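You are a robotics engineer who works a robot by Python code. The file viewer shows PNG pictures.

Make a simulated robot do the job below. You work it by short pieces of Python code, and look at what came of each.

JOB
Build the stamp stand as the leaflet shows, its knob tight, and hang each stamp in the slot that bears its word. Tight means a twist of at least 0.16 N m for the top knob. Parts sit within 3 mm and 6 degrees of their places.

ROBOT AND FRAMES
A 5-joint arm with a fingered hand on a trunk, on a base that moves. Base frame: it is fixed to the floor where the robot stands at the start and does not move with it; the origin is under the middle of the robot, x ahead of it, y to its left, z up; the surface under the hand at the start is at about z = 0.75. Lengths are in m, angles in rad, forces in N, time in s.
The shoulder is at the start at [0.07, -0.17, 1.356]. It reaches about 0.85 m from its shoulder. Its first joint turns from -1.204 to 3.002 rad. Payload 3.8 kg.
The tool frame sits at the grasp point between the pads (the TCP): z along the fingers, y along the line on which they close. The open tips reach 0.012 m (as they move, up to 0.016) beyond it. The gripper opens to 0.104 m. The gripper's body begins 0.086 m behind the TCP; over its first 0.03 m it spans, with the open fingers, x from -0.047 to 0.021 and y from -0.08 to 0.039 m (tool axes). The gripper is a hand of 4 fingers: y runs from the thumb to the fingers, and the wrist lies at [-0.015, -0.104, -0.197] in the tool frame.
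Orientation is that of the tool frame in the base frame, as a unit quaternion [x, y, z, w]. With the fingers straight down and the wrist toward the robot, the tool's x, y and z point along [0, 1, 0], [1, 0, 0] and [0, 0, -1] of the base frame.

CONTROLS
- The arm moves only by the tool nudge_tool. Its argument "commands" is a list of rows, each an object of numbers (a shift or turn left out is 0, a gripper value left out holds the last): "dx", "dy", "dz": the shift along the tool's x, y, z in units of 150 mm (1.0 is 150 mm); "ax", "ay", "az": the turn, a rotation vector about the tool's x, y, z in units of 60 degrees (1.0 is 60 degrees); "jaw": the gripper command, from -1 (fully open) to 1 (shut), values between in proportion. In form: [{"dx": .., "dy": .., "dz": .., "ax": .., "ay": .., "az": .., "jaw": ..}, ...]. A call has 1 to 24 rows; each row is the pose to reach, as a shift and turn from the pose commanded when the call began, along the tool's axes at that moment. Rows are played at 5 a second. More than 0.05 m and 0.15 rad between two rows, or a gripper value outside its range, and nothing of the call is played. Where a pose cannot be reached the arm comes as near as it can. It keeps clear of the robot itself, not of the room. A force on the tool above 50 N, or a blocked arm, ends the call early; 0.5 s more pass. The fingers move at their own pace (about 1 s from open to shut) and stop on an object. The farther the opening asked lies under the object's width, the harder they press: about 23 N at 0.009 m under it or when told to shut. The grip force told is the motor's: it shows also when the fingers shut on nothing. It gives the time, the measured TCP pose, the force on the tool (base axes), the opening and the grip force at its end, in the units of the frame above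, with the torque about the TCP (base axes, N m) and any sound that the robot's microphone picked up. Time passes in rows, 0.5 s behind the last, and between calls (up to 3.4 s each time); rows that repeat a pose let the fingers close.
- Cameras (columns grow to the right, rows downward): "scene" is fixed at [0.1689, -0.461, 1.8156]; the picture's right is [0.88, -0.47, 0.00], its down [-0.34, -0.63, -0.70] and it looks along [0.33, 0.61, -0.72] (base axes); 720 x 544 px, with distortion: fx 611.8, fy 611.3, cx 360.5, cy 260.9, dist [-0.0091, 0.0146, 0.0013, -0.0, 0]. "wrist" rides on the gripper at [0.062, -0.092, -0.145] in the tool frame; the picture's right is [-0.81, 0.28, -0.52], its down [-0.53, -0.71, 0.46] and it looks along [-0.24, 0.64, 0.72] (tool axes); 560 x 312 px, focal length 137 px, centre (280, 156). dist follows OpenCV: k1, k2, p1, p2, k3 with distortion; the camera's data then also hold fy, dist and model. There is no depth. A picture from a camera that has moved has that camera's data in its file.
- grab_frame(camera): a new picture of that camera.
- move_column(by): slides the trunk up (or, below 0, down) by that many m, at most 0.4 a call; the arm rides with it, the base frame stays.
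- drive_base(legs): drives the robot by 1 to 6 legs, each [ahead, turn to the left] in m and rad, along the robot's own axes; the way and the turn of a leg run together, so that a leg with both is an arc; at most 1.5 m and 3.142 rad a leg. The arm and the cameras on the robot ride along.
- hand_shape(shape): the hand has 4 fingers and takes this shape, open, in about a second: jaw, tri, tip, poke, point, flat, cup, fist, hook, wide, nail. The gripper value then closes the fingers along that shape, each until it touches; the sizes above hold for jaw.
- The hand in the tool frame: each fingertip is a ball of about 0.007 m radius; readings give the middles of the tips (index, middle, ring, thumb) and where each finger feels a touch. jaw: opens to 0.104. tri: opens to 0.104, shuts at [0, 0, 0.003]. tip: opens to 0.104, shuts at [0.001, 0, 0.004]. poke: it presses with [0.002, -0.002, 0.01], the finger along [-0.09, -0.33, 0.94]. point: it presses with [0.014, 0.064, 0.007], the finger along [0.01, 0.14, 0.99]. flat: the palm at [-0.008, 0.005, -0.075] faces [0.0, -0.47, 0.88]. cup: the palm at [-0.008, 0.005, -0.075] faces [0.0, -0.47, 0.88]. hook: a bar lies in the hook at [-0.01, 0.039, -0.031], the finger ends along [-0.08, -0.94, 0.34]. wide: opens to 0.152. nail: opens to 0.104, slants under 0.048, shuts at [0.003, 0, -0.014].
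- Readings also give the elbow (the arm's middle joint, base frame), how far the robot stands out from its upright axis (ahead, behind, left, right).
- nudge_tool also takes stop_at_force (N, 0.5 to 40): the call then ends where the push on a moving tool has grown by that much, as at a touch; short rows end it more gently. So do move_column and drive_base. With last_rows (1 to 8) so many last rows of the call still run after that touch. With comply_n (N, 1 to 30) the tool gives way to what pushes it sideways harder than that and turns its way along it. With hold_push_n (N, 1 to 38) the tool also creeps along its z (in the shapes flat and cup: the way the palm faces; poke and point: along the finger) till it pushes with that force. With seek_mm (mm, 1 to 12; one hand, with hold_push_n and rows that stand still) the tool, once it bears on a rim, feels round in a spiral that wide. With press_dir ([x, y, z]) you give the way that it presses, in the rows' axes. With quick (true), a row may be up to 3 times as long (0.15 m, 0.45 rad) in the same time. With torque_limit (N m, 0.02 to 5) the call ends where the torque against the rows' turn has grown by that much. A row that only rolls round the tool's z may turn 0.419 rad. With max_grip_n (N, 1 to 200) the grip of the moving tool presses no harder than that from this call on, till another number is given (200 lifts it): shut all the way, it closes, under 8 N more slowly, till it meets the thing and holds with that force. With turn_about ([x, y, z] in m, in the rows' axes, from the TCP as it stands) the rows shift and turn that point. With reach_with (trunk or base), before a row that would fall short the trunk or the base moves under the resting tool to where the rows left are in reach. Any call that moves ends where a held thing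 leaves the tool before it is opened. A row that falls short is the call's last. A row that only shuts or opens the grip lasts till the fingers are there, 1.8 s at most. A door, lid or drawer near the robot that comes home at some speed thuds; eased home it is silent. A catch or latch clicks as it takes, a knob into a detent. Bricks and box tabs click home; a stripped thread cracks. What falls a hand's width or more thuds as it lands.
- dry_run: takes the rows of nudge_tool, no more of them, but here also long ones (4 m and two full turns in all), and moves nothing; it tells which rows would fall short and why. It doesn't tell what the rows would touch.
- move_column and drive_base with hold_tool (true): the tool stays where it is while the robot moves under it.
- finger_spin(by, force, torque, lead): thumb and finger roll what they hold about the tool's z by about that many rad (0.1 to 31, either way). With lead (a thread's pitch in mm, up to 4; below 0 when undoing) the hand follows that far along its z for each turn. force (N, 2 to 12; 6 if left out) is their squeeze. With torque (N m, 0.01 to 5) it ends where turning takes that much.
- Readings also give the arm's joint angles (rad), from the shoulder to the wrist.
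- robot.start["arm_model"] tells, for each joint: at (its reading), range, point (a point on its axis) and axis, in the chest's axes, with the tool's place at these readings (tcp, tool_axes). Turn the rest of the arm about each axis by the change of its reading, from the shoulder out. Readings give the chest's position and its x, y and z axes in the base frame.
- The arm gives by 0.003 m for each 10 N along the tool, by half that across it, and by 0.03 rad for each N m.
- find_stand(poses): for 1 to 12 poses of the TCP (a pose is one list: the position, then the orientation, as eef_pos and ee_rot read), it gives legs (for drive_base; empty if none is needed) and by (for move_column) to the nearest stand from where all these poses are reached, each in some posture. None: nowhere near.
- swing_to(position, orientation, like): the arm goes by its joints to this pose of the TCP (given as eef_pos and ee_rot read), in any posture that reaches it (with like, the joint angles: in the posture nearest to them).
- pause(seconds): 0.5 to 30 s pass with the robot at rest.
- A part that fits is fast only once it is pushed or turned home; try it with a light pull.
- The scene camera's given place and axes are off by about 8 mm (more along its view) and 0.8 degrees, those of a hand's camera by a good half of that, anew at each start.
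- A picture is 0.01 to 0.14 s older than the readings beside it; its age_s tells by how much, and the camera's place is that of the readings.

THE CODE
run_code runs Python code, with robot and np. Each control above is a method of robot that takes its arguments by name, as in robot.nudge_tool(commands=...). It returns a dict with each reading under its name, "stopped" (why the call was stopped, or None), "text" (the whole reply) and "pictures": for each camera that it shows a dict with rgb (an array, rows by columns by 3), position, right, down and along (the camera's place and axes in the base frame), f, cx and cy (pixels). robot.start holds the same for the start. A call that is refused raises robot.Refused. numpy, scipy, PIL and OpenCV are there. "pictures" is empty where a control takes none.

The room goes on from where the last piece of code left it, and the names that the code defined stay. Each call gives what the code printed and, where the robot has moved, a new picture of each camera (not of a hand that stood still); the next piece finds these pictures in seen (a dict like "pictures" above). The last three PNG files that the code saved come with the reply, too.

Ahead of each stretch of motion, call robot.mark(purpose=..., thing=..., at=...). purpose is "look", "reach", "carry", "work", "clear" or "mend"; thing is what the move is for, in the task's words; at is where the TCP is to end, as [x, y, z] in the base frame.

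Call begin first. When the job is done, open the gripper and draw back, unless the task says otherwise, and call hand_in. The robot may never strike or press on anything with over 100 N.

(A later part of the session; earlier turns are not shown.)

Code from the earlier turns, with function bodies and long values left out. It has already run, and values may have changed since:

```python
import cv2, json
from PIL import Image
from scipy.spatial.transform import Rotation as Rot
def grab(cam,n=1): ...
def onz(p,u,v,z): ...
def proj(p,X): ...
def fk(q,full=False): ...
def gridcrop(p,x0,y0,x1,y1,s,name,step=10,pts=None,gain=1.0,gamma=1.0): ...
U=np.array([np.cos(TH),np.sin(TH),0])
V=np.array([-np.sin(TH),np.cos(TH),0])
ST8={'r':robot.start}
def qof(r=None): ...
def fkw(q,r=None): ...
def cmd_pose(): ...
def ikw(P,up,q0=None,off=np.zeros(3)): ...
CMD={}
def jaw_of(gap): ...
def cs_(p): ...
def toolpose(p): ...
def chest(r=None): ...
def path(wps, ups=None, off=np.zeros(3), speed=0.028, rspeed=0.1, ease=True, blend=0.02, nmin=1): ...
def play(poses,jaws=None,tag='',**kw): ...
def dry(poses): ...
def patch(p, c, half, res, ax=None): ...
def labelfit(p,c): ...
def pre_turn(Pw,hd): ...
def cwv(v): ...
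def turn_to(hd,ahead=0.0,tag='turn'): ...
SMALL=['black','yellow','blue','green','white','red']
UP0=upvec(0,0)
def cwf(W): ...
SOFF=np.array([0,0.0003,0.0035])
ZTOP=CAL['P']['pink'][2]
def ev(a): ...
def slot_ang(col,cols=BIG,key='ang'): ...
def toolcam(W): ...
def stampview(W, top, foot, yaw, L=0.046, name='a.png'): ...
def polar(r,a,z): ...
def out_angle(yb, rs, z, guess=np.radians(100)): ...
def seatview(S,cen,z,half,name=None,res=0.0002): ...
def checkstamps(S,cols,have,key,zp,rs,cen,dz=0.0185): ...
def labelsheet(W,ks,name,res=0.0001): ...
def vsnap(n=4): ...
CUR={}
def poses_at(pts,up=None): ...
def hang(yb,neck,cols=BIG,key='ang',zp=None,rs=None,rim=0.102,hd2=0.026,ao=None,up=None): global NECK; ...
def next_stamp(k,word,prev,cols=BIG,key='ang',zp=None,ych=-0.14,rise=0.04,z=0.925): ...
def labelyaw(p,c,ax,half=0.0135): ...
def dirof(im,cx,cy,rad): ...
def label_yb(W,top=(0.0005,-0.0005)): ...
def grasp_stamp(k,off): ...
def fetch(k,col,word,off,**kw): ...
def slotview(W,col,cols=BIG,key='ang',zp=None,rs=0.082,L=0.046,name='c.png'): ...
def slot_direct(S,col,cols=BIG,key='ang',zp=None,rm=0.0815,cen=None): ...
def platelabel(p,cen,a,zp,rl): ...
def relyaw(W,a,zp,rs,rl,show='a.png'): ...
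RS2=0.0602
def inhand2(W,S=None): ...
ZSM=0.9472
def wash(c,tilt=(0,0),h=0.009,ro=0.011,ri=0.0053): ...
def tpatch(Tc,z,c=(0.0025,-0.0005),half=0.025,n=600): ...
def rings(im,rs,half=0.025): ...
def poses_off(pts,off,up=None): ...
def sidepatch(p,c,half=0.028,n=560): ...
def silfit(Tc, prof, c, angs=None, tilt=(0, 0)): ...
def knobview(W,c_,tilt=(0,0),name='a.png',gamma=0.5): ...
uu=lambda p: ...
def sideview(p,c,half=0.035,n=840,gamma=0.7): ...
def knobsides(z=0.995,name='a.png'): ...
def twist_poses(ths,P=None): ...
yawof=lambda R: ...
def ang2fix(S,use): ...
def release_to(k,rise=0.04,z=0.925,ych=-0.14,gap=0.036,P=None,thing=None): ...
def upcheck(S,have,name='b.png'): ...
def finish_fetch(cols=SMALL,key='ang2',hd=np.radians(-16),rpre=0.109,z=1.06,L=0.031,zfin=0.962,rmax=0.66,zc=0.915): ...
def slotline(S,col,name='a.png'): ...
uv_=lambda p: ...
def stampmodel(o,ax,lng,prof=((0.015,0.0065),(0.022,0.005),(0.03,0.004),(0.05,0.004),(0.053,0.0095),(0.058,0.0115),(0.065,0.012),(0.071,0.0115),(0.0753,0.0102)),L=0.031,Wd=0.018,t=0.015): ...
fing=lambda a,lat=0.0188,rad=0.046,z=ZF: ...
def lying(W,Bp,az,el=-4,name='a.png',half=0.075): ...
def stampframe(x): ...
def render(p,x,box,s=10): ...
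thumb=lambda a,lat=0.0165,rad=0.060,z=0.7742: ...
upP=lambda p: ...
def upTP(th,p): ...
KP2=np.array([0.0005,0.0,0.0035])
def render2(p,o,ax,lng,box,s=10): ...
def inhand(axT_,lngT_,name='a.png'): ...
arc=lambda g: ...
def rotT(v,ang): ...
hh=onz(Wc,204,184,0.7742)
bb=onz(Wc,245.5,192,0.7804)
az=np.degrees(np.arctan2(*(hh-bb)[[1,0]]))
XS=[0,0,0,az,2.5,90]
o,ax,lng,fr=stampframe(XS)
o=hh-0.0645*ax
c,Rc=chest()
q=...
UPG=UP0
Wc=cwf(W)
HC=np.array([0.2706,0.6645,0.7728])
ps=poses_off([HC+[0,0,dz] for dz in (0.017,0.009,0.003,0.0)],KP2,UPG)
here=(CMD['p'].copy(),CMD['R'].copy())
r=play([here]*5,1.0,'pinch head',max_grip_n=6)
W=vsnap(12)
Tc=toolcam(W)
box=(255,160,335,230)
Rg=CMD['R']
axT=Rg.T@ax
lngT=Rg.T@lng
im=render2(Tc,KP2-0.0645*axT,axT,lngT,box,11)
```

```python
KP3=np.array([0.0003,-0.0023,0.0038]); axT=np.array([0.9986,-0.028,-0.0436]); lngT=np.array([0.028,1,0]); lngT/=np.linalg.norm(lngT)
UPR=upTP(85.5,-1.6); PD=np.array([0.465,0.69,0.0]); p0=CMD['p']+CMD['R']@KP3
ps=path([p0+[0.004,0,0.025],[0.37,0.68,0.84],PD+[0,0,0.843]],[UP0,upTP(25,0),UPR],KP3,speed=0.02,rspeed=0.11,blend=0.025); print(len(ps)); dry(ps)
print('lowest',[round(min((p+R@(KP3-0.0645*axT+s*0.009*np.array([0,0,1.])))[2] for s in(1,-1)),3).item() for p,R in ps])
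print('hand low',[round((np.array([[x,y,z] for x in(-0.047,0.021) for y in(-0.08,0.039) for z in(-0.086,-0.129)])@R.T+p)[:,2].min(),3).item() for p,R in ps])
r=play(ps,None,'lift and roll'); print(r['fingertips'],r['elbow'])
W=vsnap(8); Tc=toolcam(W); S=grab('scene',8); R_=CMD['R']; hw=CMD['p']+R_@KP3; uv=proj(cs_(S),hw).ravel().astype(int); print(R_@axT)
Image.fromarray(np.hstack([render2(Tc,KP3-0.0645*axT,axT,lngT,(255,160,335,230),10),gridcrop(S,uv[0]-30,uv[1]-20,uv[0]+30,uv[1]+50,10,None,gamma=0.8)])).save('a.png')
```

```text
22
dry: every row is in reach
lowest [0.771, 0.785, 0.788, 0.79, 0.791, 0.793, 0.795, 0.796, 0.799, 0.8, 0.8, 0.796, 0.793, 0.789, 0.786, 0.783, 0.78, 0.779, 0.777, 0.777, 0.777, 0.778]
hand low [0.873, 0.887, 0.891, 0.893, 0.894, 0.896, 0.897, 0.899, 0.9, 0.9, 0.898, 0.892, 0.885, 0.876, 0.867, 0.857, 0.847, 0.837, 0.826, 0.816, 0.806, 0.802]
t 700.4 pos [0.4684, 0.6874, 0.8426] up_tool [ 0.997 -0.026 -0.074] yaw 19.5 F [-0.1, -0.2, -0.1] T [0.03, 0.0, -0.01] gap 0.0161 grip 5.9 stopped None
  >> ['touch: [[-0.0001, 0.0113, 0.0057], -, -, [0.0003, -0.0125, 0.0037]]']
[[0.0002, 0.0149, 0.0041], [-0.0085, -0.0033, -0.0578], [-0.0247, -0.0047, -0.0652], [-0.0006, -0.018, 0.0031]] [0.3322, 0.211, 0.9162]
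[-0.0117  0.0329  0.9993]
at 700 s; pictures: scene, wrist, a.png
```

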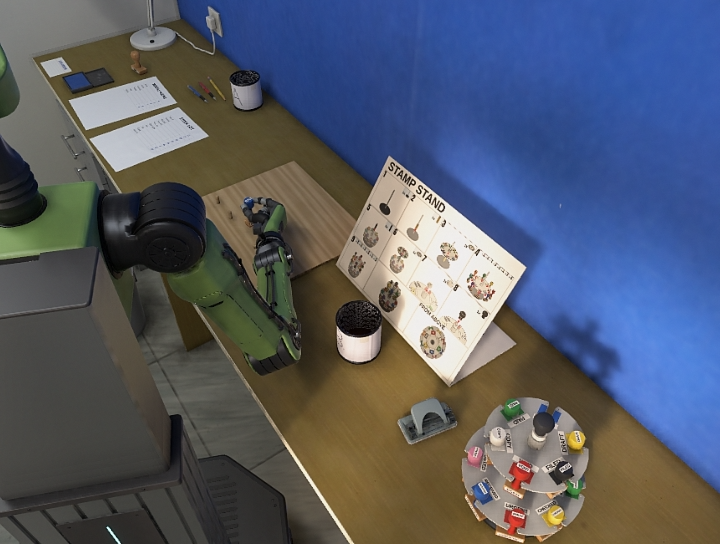

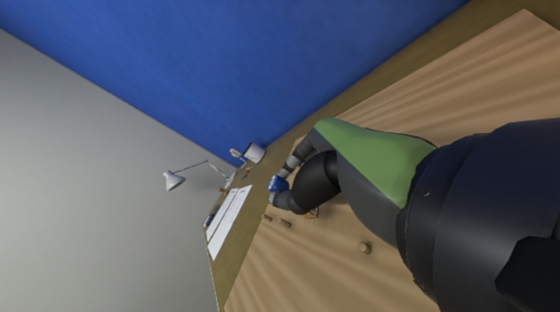

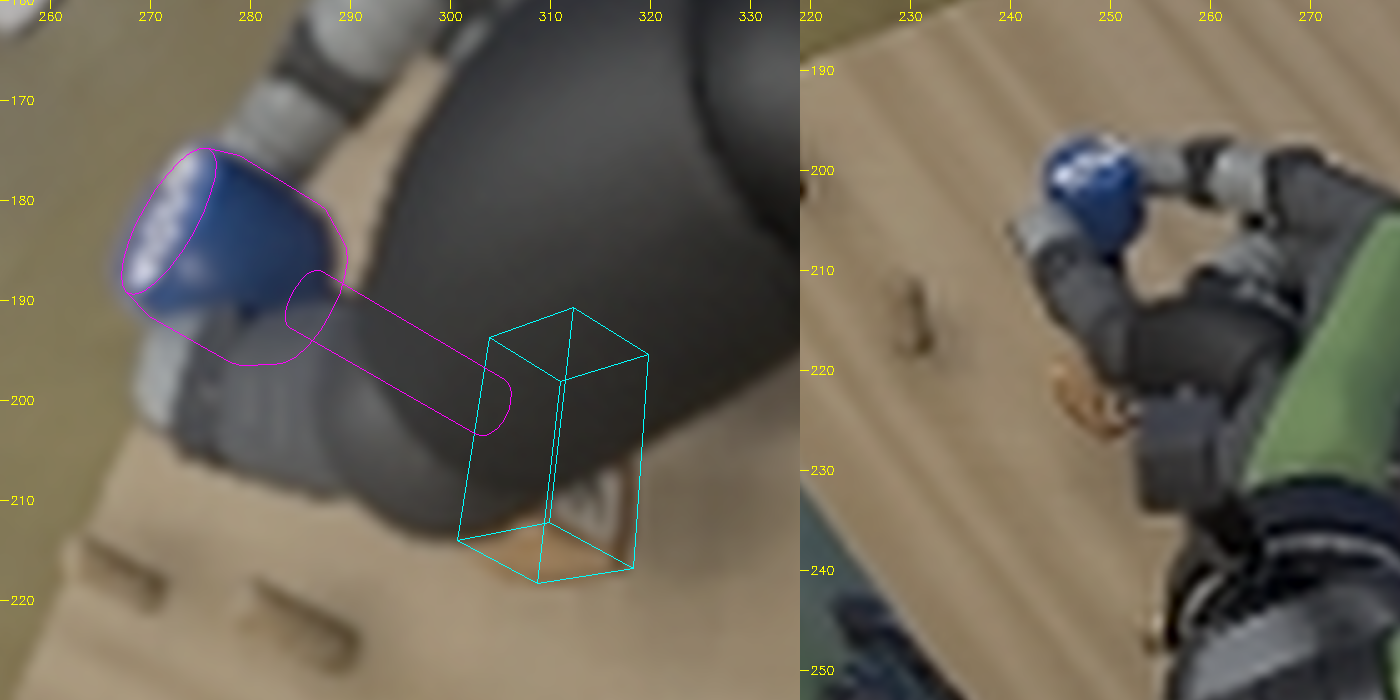

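```python
ps=poses_off([PD+[0,0,z] for z in (0.837,0.833,0.830,0.828,0.8265,0.825,0.8235,0.822)],KP3,UPR); dry(ps)
r=play(ps,None,'set down',stop_at_force=1.6); print(r['fingertips'],CMD['p']+CMD['R']@KP3)
W=vsnap(8); Tc=toolcam(W); a=render2(Tc,KP3-0.0645*axT,axT,lngT,(255,160,335,230),10); Image.fromarray(a).save('b.png')
if r['stopped']:
    p0=CMD['p']+CMD['R']@KP3; here=(CMD['p'].copy(),CMD['R'].copy()); PS=np.array([p0[0],p0[1],ZTOP])
    ps=path([p0+[0,0,0.035],p0+[0,0,0.048]],[UPR,UP0],KP3,speed=0.018,rspeed=0.125,blend=0.012); print(len(ps)); dry([here]*2+ps)
    r=play([here]*2+ps,jaw_of(0.048),'let go'); print(r['fingertips'])
    W=vsnap(10); CUR['Ws3']=W; Wc=cwf(W); print(labelfit(Wc,PS))
    im,X,_=patch(Wc,PS,0.03,0.0001); uv=proj(Wc,PS-[0,0,0.035]).ravel().astype(int)
    Image.fromarray(np.hstack([rings(np.ascontiguousarray(np.clip(im*1.2,0,255).astype(np.uint8)),(0.0104,),half=0.03)[:600,:600],render2(Wc,PS-[0,0,0.0753],np.array([0,0,1.]),ev(np.radians(20)),(uv[0]-30,uv[1]-30,uv[0]+30,uv[1]+30),10)])).save('a.png')
```

```text
dry: every row is in reach
t 703.0 pos [0.4696, 0.6868, 0.8237] up_tool [ 0.997 -0.029 -0.076] yaw 19.2 F [-0.1, -0.4, 0.2] T [0.0, 0.01, 0.01] gap 0.0162 grip 6.3 stopped stopped in row 8: the force on the tool changed by as much as was asked; the commanded pose now lies on the row's line, as far along as the tool got
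  >> ['touch: [[0.0001, 0.0114, 0.0047], -, -, [-0.0006, -0.0133, 0.0033]]', "stopped in row 8: the force on the tool changed by as much as was asked; the commanded pose now lies on the row's line, as far along as the tool got"]
[[0.0002, 0.0149, 0.0041], [-0.0085, -0.0033, -0.0578], [-0.0247, -0.0047, -0.0652], [0.0003, -0.0199, 0.003]] [0.4649 0.6904 0.8227]
18
dry: every row is in reach
t 708.4 pos [0.4675, 0.6926, 0.8742] up_tool [ 0.003  0.003 -1.   ] yaw 51.7 F [0.2, 0.5, -0.8] T [0.01, -0.02, 0.01] gap 0.0481 grip 0.1 stopped None
[[-0.0003, 0.0313, 0.0037], [-0.0098, -0.0038, -0.0475], [-0.0245, -0.0069, -0.056], [-0.0002, -0.0321, 0.0024]]
None
at 708 s; pictures: scene, wrist, b.png, a.png
```

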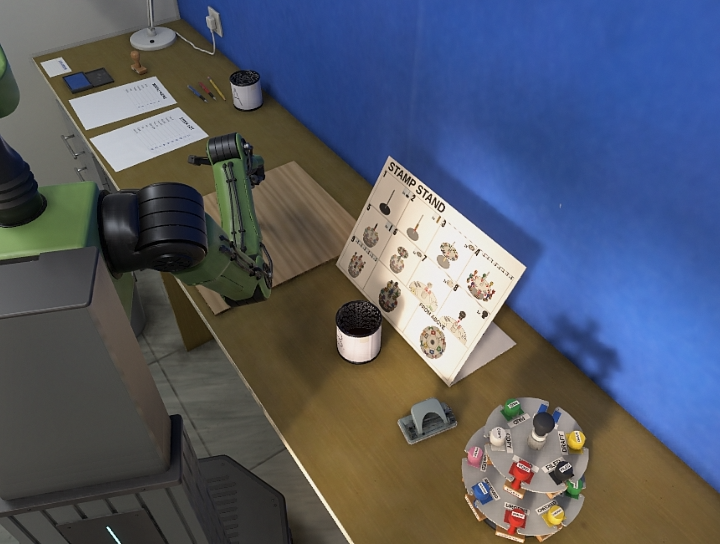

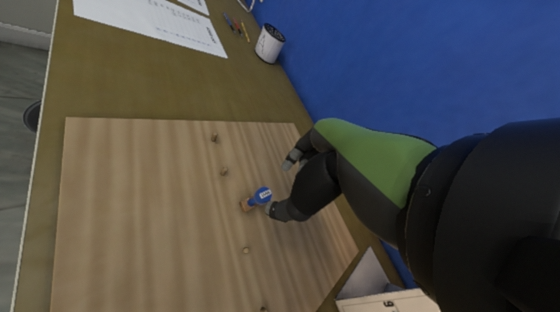

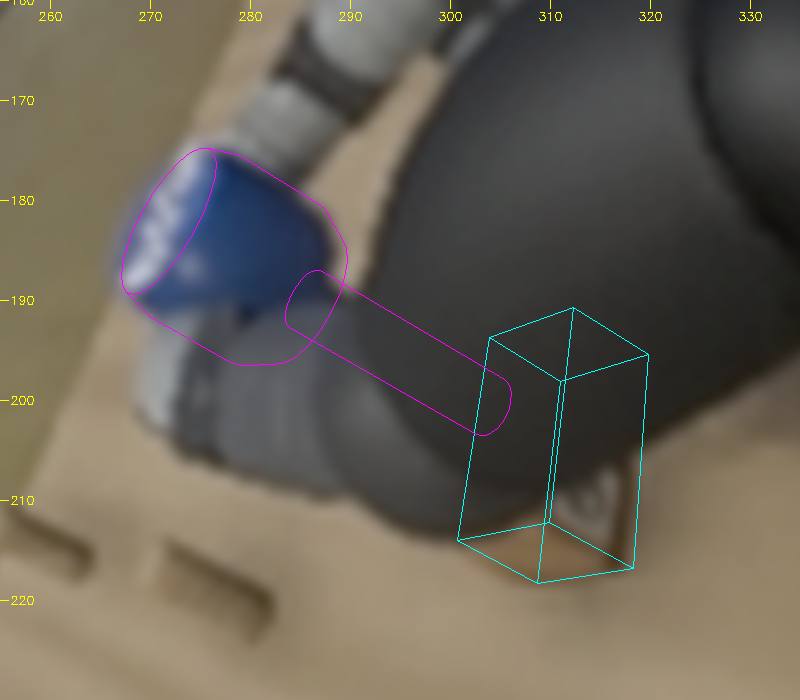

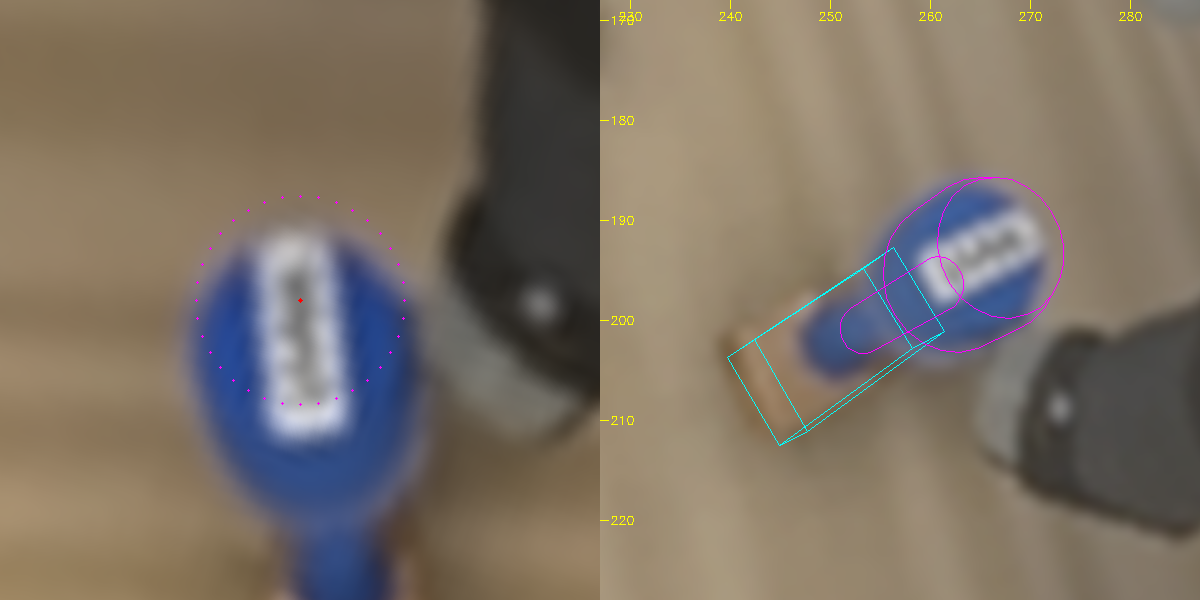

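```python
Pn=PS-0.0033*U-0.0002*V; print(Pn); KP4=np.array([0.0001,-0.001,0.0035])
robot.mark(purpose='reach',thing='SENT stamp',at=[float(Pn[0]),float(Pn[1]),0.831])
G=np.array([Pn[0],Pn[1],ZTOP-0.0105])
ps=path([G+[0,0,0.025],G],UP0,KP4,speed=0.013,blend=0.01); print(len(ps))
r=play(ps,jaw_of(0.038),'round head'); print(r['fingertips'])
W=vsnap(12); CUR['Ws4']=W; yb=label_yb(W); print(np.degrees(yb)); stampview(W,(0.0001,-0.001),(0.0001,-0.001),yb,L=0.031)
```

```text
[0.4616 0.6898 0.8377]
5
t 709.7 pos [0.4609, 0.6913, 0.8304] up_tool [ 0.004  0.001 -1.   ] yaw 53.4 F [0.8, -0.4, -0.2] T [0.0, 0.01, 0.02] gap 0.039 grip 0.1 stopped None
[[-0.0003, 0.0258, 0.0036], [-0.0098, -0.0038, -0.0475], [-0.0245, -0.0069, -0.056], [0.0002, -0.0271, 0.0031]]
-40.96591619791785
at 710 s; pictures: scene, wrist, a.png
```

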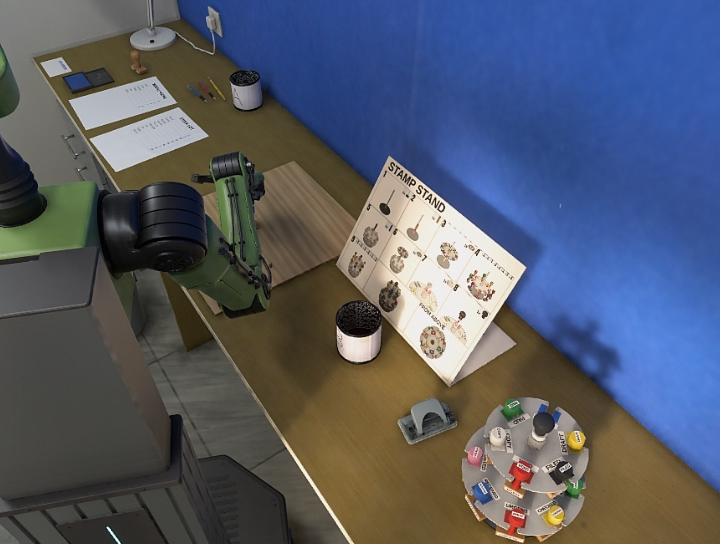

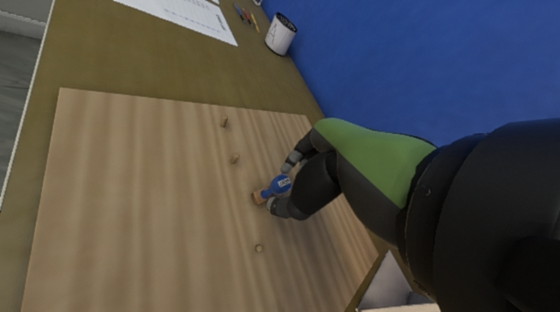

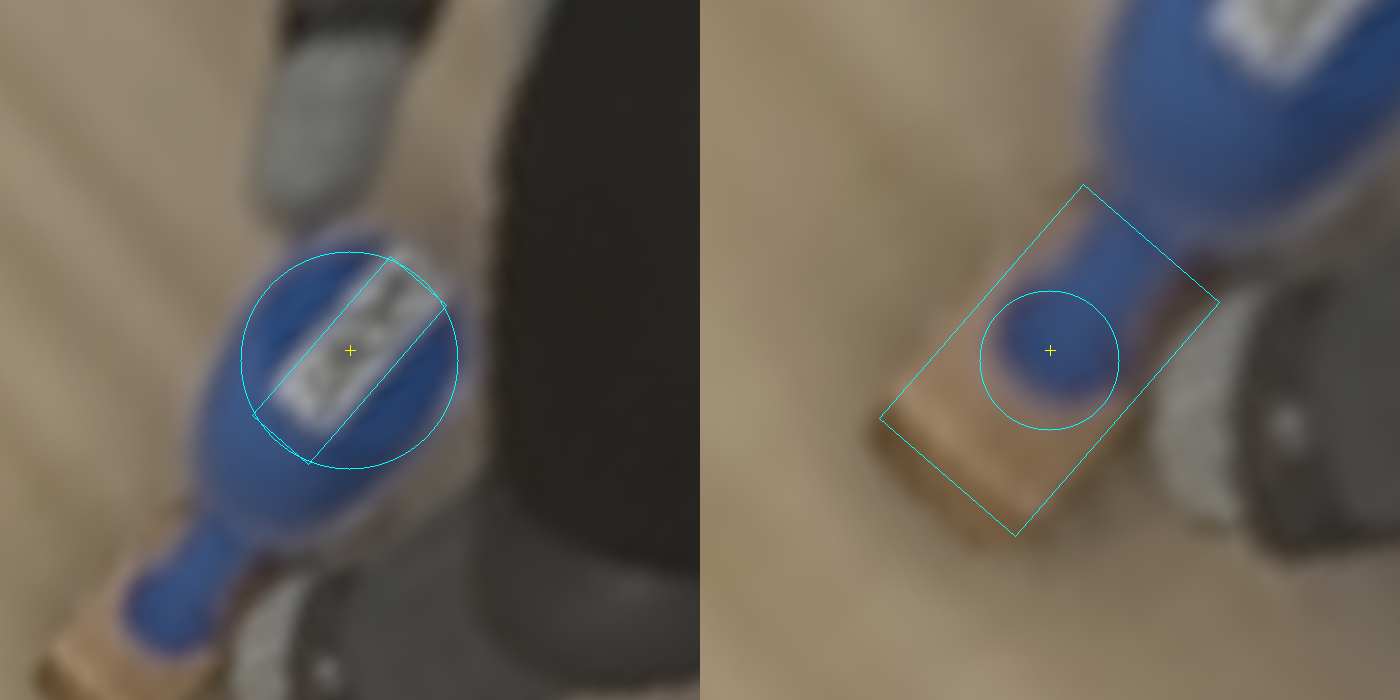

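```python
r=ST8['r']; print(r['text'])
print(CUR['k'],CUR['col'],CUR['word'],CUR['yb'],SOFF, CMD)
W=vsnap(4); S=grab('scene',4)
stampview(W,(-0.0003,0.0008),(-0.0003,0.0008),np.radians(-41),L=0.031)
Image.fromarray(np.clip(cv2.resize(np.array(W['rgb']).astype(np.float32),None,fx=2,fy=2),0,255).astype(np.uint8)).save('b.png')
Image.fromarray(np.clip(S['rgb'],0,255).astype(np.uint8)).save('c.png')
```

```text
clock: 709.7
eef_pos: [0.4609, 0.6913, 0.8304]
ee_rot: [0.314, 0.949, 0.001, -0.002]
ft_force: [0.8, -0.4, -0.2]
wrist_torque: [0.0, 0.01, 0.02]
finger_gap: 0.039
finger_force: 0.1
shape: tip
fingertips: [[-0.0003, 0.0258, 0.0036], [-0.0098, -0.0038, -0.0475], [-0.0245, -0.0069, -0.056], [0.0002, -0.0271, 0.0031]]
joint angles: [0.339, 0.209, 0.0, 1.674, 0.0, -1.401, 0.335]
elbow: [0.3334, 0.3385, 0.938]
joints allow a turn about the tool's z of: [0.0, 0.0]
trunk travel left (down, up): [-0.689, 0.251]
robot x, y, heading: [0.0445, 0.2074, 1.276]
stands out: [0.632, 0.272, 0.309, 0.314]
chest position: [0.0432, 0.2111, 1.2362]
chest axes: [[0.2928, 0.9562, -0.0001], [-0.9562, 0.2928, 0.0002], [0.0002, 0.0, 1.0]]
blueB1 blue SENT 0.3369970807878754 [0.     0.0003 0.0035] {'p': array([0.4623, 0.6906, 0.8307]), 'R': array([[-0.805 ,  0.5933, -0.    ],
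       [ 0.5933,  0.805 , -0.    ],
       [ 0.    , -0.    , -1.    ]])}
at 710 s; pictures: a.png, b.png, c.png
```

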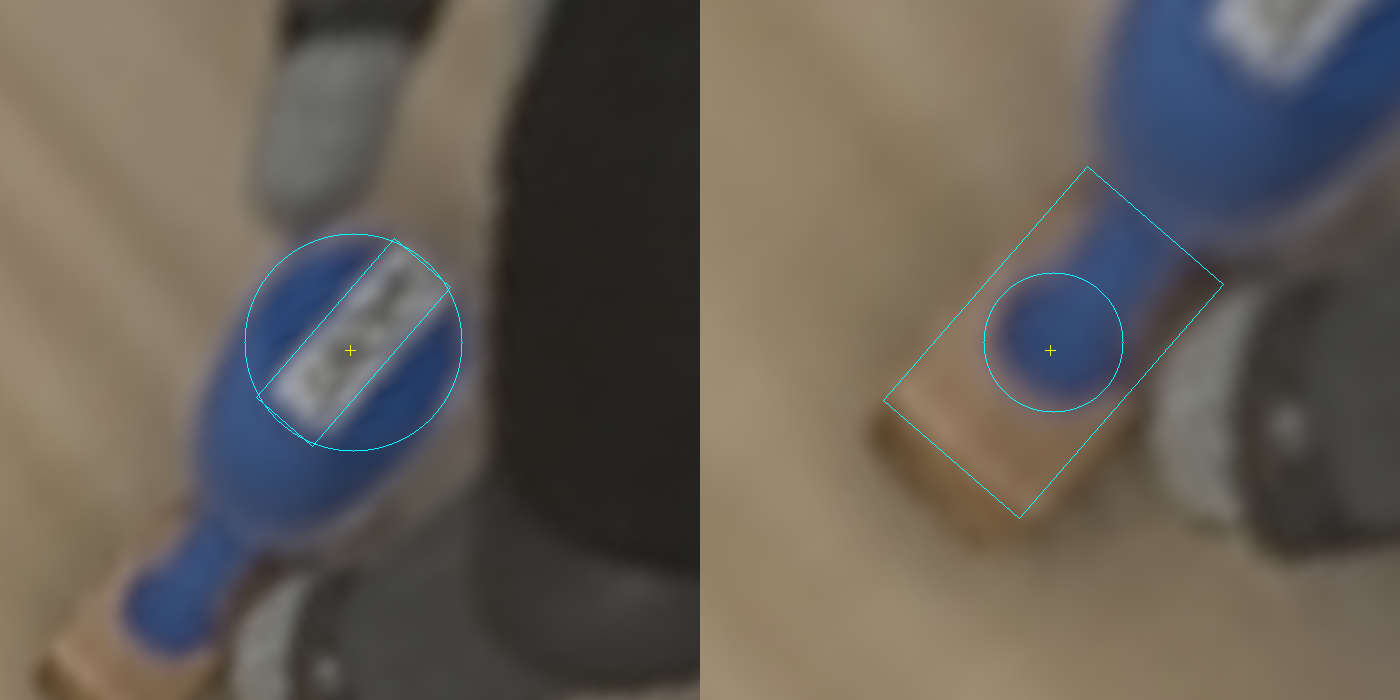

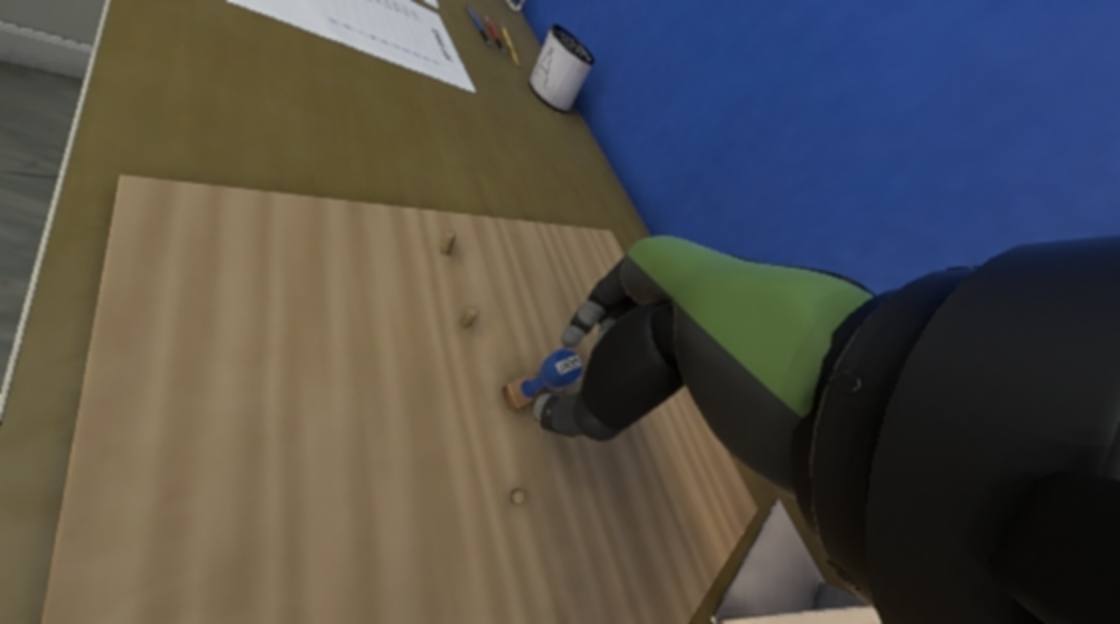

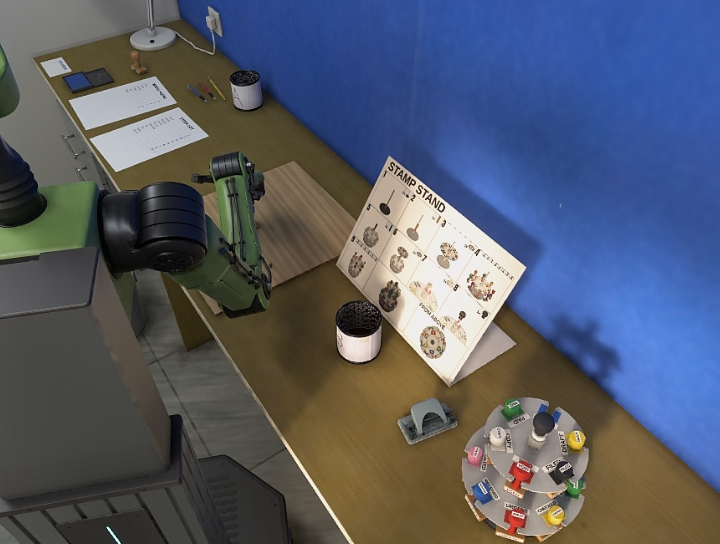

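```python
p=CMD['p']+CMD['R']@np.array([-0.0002,0.0012,0.0])
robot.mark(purpose='reach',thing='SENT stamp',at=[float(x) for x in p])
r=play([(p,CMD['R'].copy())]*6,[jaw_of(0.032),jaw_of(0.026),jaw_of(0.018),jaw_of(0.012),jaw_of(0.012),jaw_of(0.012)],'pinch',max_grip_n=10)
print(r['text'])
W=vsnap(4); CUR['Wt1']=W
stampview(W,(0.0,0.0),(0.0,0.0),np.radians(-41),L=0.031)
```

```text
t 712.1 pos [0.462, 0.691, 0.8303] up_tool [ 0.004  0.001 -1.   ] yaw 53.4 F [0.2, 0.2, -0.4] T [0.04, 0.01, 0.0] gap 0.0204 grip 10.2 stopped None
  >> ['mean force: [0.3, -0.06, 0.0]', 'touch: [[0.0002, 0.0103, 0.0048], -, -, [0.0008, -0.012, 0.0034]]']
clock: 712.1
eef_pos: [0.462, 0.691, 0.8303]
ee_rot: [0.314, 0.949, 0.001, -0.002]
ft_force: [0.2, 0.2, -0.4]
mean force: [0.3, -0.06, 0.0]
wrist_torque: [0.04, 0.01, 0.0]
finger_gap: 0.0204
finger_force: 10.2
shape: tip
fingertips: [[0.0013, 0.0168, 0.0041], [-0.0094, -0.0031, -0.0568], [-0.0248, -0.0054, -0.0641], [0.0003, -0.018, 0.003]]
touch: [[0.0002, 0.0103, 0.0048], -, -, [0.0008, -0.012, 0.0034]]
joint angles: [0.34, 0.209, 0.0, 1.67, 0.0, -1.398, 0.335]
elbow: [0.333, 0.3414, 0.9342]
joints allow a turn about the tool's z of: [0.0, 0.0]
trunk travel left (down, up): [-0.689, 0.251]
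robot x, y, heading: [0.0445, 0.2074, 1.276]
stands out: [0.626, 0.272, 0.309, 0.314]
chest position: [0.0432, 0.2111, 1.2362]
chest axes: [[0.2928, 0.9562, -0.0001], [-0.9562, 0.2928, 0.0002], [0.0002, 0.0, 1.0]]
at 712 s; pictures: scene, wrist, a.png
```

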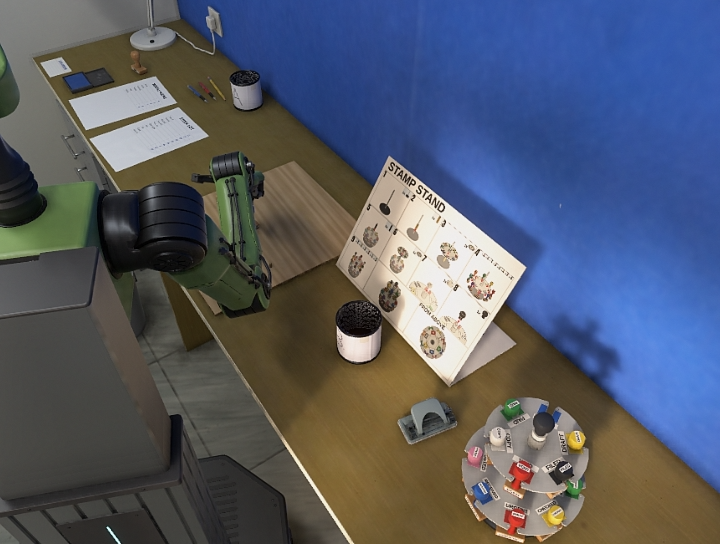

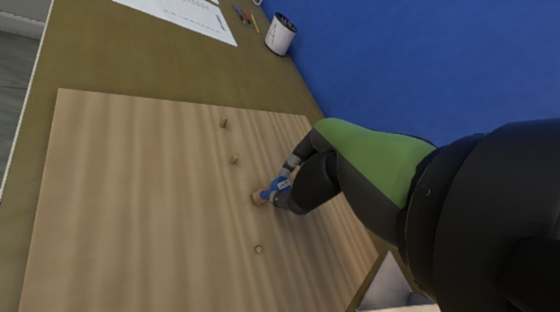

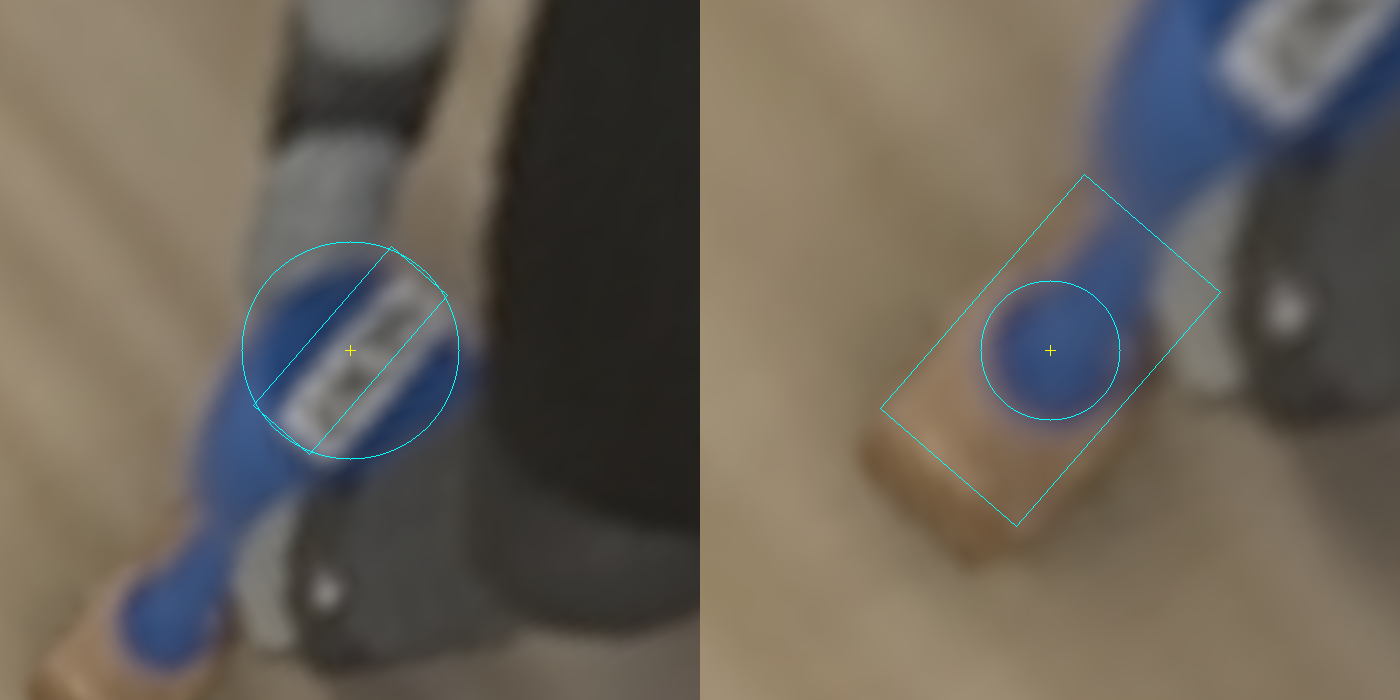

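```python
robot.mark(purpose='carry',thing='SENT stamp',at=[float(x) for x in polar(RS2,np.radians(31),0.962)])
p0=CMD['p'].copy(); R0=CMD['R'].copy()
ps=[(p0+np.array([0,0,z]),R0) for z in (0.003,0.008,0.015,0.023,0.031)]
r=play(ps,None,'lift1')
print(r['fingertips'])
W=vsnap(4); CUR['Wt2']=W
print('yb',np.degrees(label_yb(W,(-0.0003,-0.001))))
stampview(W,(-0.0003,-0.001),(0.0,-0.0008),np.radians(-41),L=0.031)
```

```text
t 713.6 pos [0.4636, 0.6927, 0.861] up_tool [-0.005  0.004 -1.   ] yaw 53.3 F [0.3, 0.5, -0.9] T [0.0, 0.02, -0.02] gap 0.0209 grip 10.2 stopped None
  >> ['touch: [[-0.0004, 0.0115, 0.0038], -, -, [0.0014, -0.0118, 0.0023]]']
[[0.0013, 0.0168, 0.0041], [-0.0096, -0.0021, -0.0588], [-0.025, -0.0036, -0.0661], [0.0006, -0.0167, 0.0024]]
yb -41.508790051852735
at 714 s; pictures: scene, wrist, a.png
```

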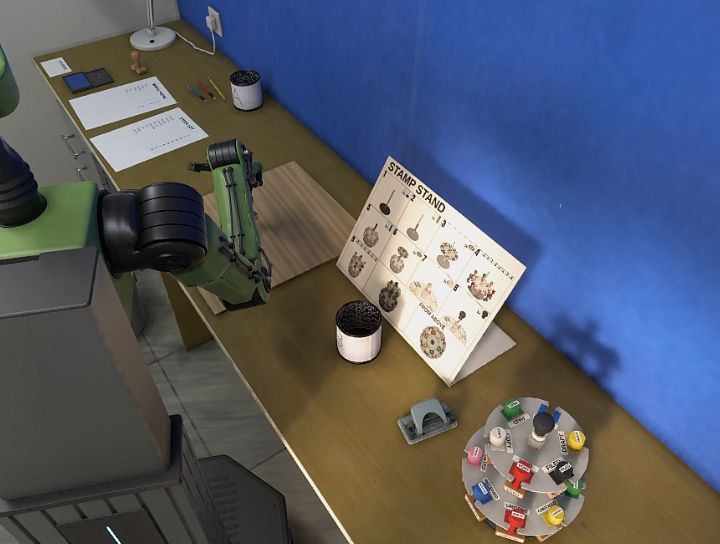

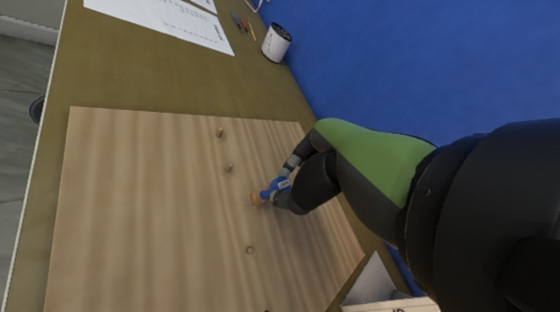

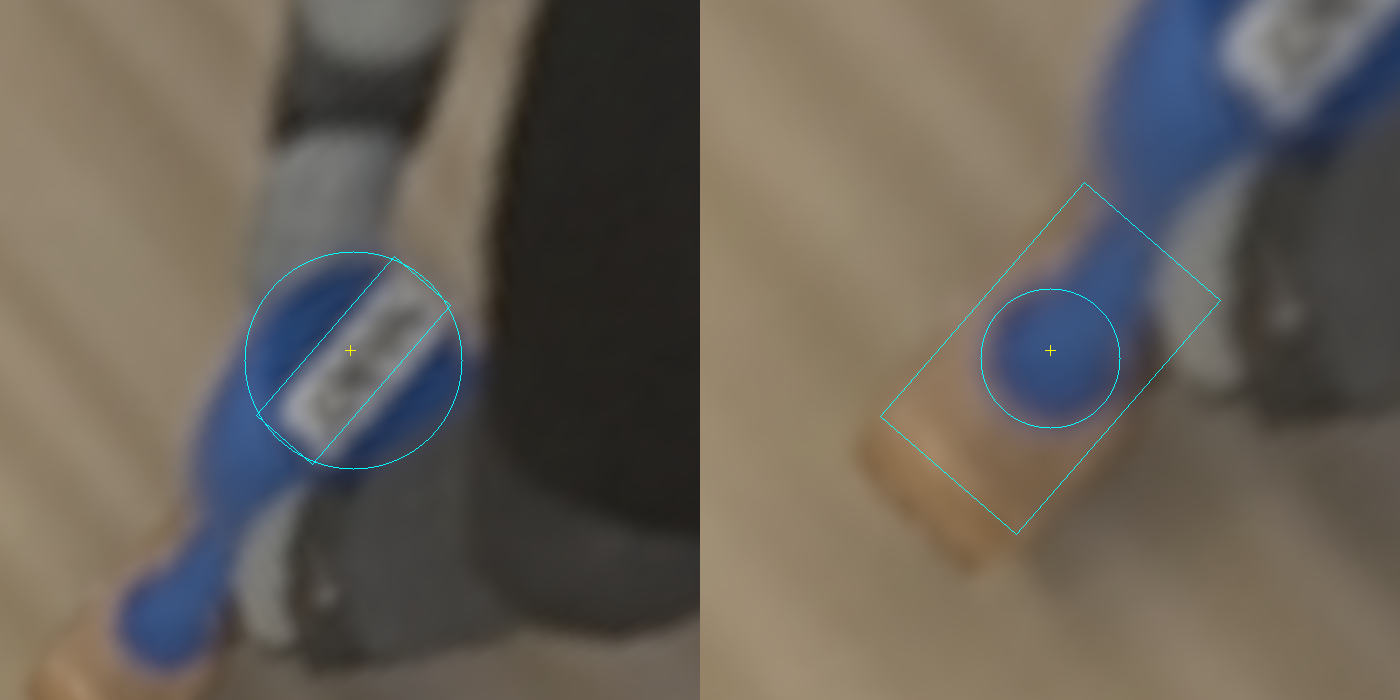

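```python
ph=slot_ang('blue',SMALL,'ang2'); print('slot',np.degrees(ph))
hd=np.radians(-16); Pw=polar(0.109,ph,0)
c,Rc=chest(); T=pre_turn([Pw[0],Pw[1],1.06],hd); d=T-c; d[2]=0; n=np.linalg.norm(d); print('radius',n,T)
T2=T-d/n*max(0,n-0.66)
for X in (T2,T2-[0,0,0.04],T,np.r_[T[:2],0.995],np.r_[T[:2],0.945],pre_turn(polar(RS2,ph,0.93),hd)):
    q,ok,s=ikw(X,UP0,None,SOFF); print(np.round(X,3),ok,np.round(q,3))
print(robot.start['arm_model'])
```

```text
slot 29.59999999999999
radius 0.7524476937411614 [0.389  0.8795 1.06  ]
[0.346 0.797 1.06 ] True [ 0.905 -0.068  1.601 -1.862 -0.07 ]
[0.346 0.797 1.02 ] True [ 0.82  -0.068  1.602 -1.779 -0.077]
[0.389 0.879 1.06 ] True [ 1.129 -0.03   1.069 -1.553 -0.021]
[0.389 0.879 0.995] True [ 1.018 -0.029  1.062 -1.435 -0.025]
[0.389 0.879 0.945] True [ 0.951 -0.029  1.017 -1.323 -0.028]
[0.412 0.837 0.93 ] True [ 0.811  0.025  1.247 -1.413  0.028]
{'at': [-0.92485, 2.35462, 0.0, 2.39546, 0.0, -0.82467, 2.35445], 'range': [[-1.15192, 2.96706], [-0.40143, 2.56563], [0.0, 0.0], [0.03491, 2.51327], [0.0, 0.0], [-2.00713, 2.00713], [-3.00197, 3.00197]], 'point': [[0.0699, -0.1001, 0.0001], [0.0699, -0.1693, 0.0001], [0.1274, -0.2414, 0.0434], [0.2792, -0.4097, 0.1208], [0.3031, -0.3768, 0.0345], [0.3021, -0.2766, -0.1302], [0.3352, -0.2766, -0.1741]], 'axis': [[0.0, -1.0, 0.0002], [-0.602, 0.0002, 0.7985], [0.0, 0.0, 0.0], [0.5655, 0.7061, 0.4262], [0.0, 0.0, 0.0], [0.5655, 0.7061, 0.4262], [0.6019, -0.0001, -0.7986]], 'slides': [False, False, False, False, False, False, False], 'tcp': [0.4066, -0.2616, -0.3274], 'tool_axes': [[-0.0001, 1.0, -0.0002], [1.0, 0.0001, 0.0001], [0.0001, -0.0002, -1.0]]}
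at 714 s; pictures: none, as the robot has not moved
```

```python
robot.mark(purpose='carry',thing='SENT stamp',at=[float(x) for x in polar(RS2,np.radians(31),0.962)])
G=CMD['p']+CMD['R']@SOFF
ps=path([[G[0],G[1],0.90],T2],UP0,SOFF,speed=0.022,blend=0.02)
print(len(ps))
r=play(ps,None,'lift2')
if not r['stopped'] and r['finger_gap']>0.018:
    r=turn_to(hd)
W=vsnap(6); S=grab('scene',4); CUR.update(W=W,S=S); CUR['ym']=label_yb(W,(-0.0003,-0.001)); print('yb',np.degrees(CUR['ym']),r['fingertips'])
stampview(W,(-0.0003,-0.001),(0.0,-0.0008),CUR['ym'],L=0.031)
```

```text
14
t 716.8 pos [0.3462, 0.7969, 1.0644] up_tool [ 0.002  0.002 -1.   ] yaw 79.2 F [-0.3, -0.3, -0.2] T [-0.02, 0.02, -0.03] gap 0.0209 grip 10.2 stopped None
  >> ['touch: [[-0.0002, 0.0118, 0.0031], -, -, [0.0009, -0.012, 0.0012]]']
t 721.0 pos [0.6321, -0.0828, 1.064] up_tool [ 0.002  0.001 -1.   ] yaw -10.0 F [0.6, 0.0, -0.1] T [0.0, 0.0, -0.02] gap 0.0209 grip 10.0 stopped None
base [0.0404, 0.2112, -0.281] [0.0432, 0.2111, 1.2362] hd -16.14 gain 1.012
  >> ['touch: [[-0.0004, 0.0121, 0.0043], -, -, [0.0002, -0.0104, 0.0025]]']
yb -41.508625229412345 [[0.0013, 0.0168, 0.0041], [-0.0096, -0.0021, -0.0588], [-0.025, -0.0036, -0.0661], [0.0006, -0.0167, 0.0024]]
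at 721 s; pictures: scene, wrist, a.png
```

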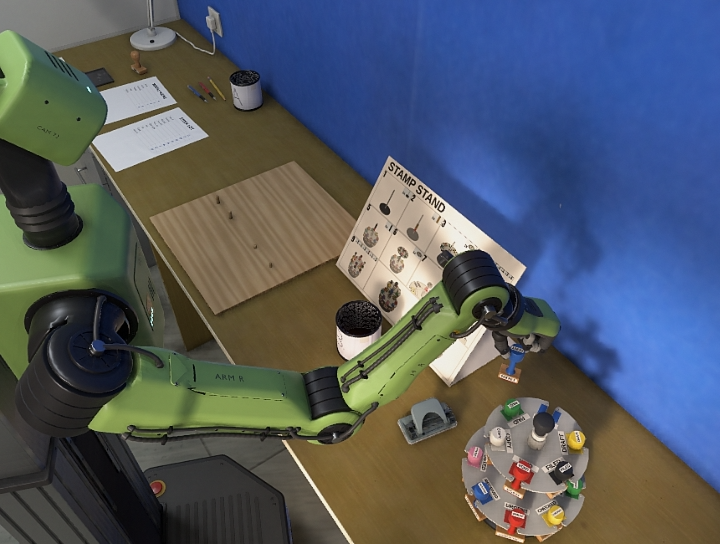

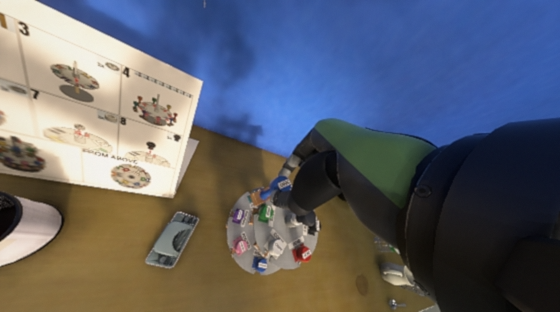

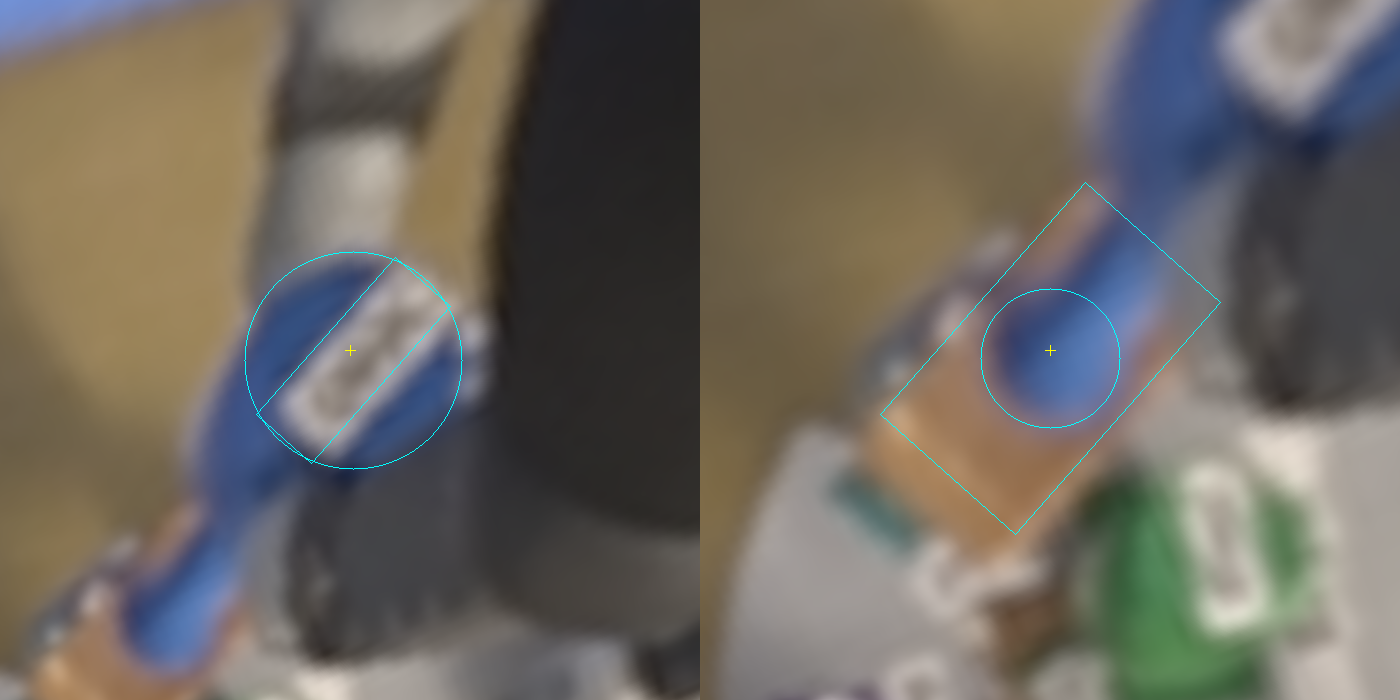

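```python
S=grab('scene',12); CUR['S']=S
a=gridcrop(S,485,330,545,390,700/60,None); b=gridcrop(S,455,390,605,540,700/150,None)
Image.fromarray(np.hstack([a,b])).save('b.png')
slotline(S,'blue')
NECK=np.array([-0.0001,-0.0009,0.031])
ao,q=out_angle(CUR['ym'],RS2,ZSM-0.0015,guess=np.radians(30)); print(np.degrees(ao),q)
```

```text
30.39289316230384 [ 0.8749  0.021   1.283  -1.5127  0.0224]
at 721 s; pictures: b.png, a.png
```

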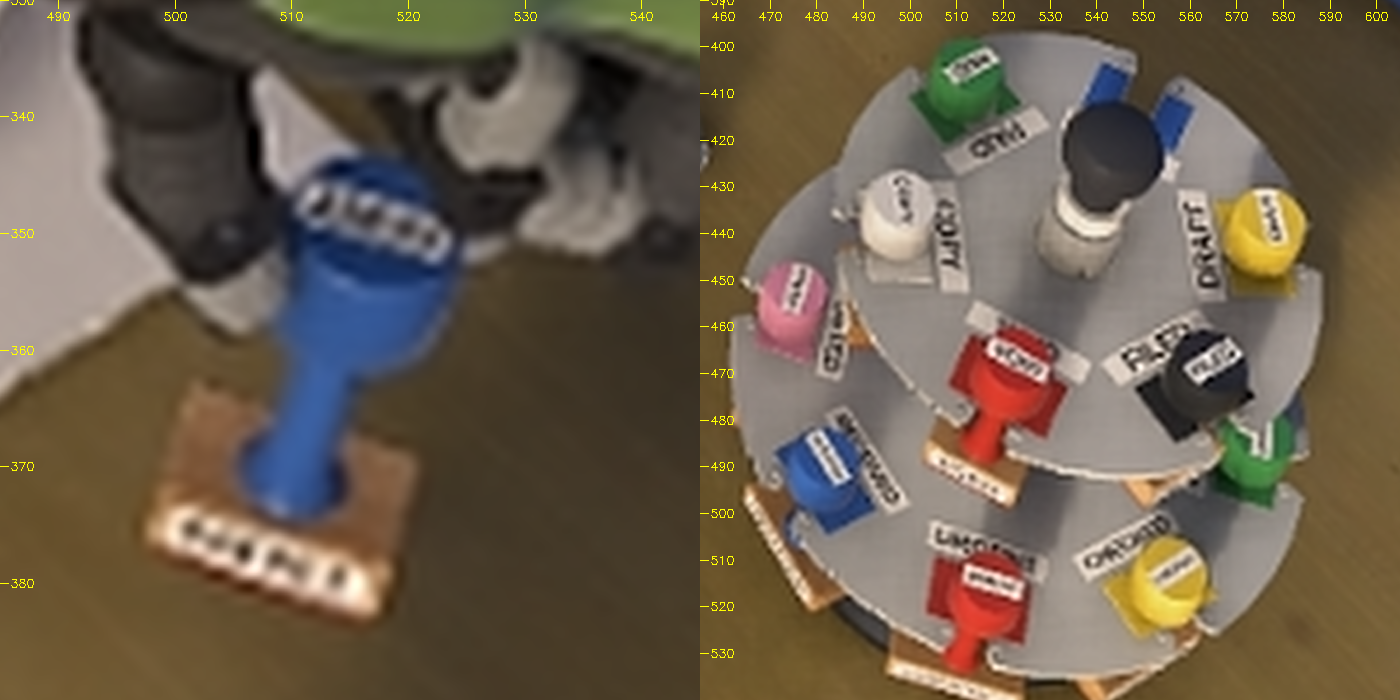

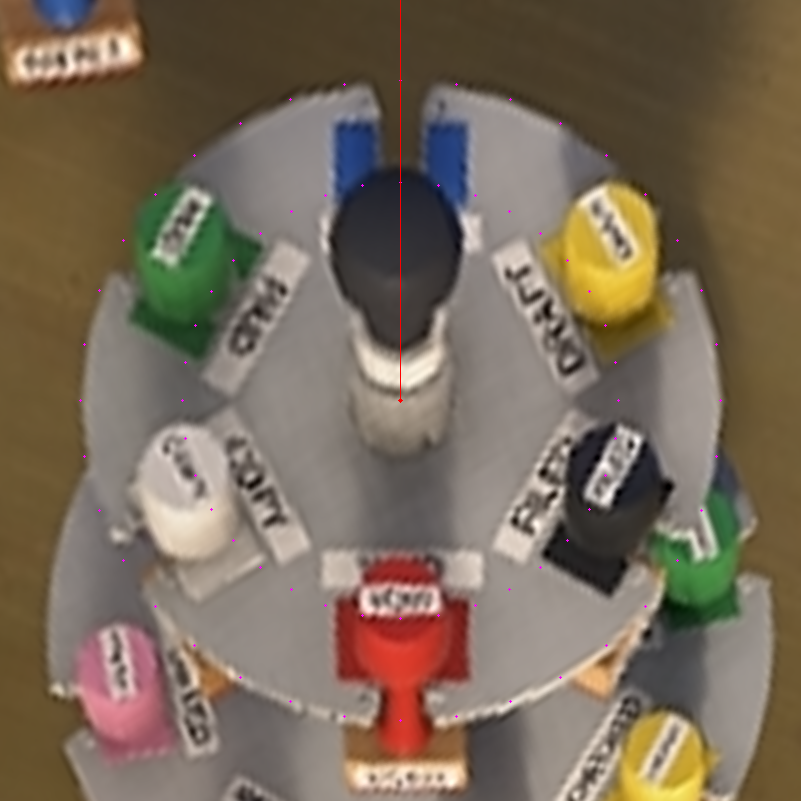

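```python
from PIL import ImageDraw, ImageFont
r=ST8['r']; Rm=Rot.from_quat(r['ee_rot']).as_matrix() if 'Rot' in globals() else None
print(Rm)
top=np.array(r['eef_pos'])+CMD['R']@np.array([-0.0003,-0.001,-0.007]); print(top)
e=CMD['R']@np.array([np.sin(CUR['ym']),np.cos(CUR['ym']),0]); print(np.degrees(np.arctan2(e[1],e[0])))
outw=np.arctan2(e[1],e[0])+np.pi/2
W=vsnap(12)
ims=[]
for P_ in (cs_(S),cwf(W)):
    im,X,_=patch(P_,top,0.02,0.0001,ev(outw+np.pi)); ims.append(np.clip(im,0,255).astype(np.uint8))
Image.fromarray(np.hstack(ims)).save('a.png')
```

```text
[[ 0.1733  0.9849  0.0015]
 [ 0.9849 -0.1733  0.0013]
 [ 0.0015  0.0013 -1.    ]]
[ 0.631  -0.0829  1.071 ]
-51.48910598333904
at 721 s; pictures: a.png
```

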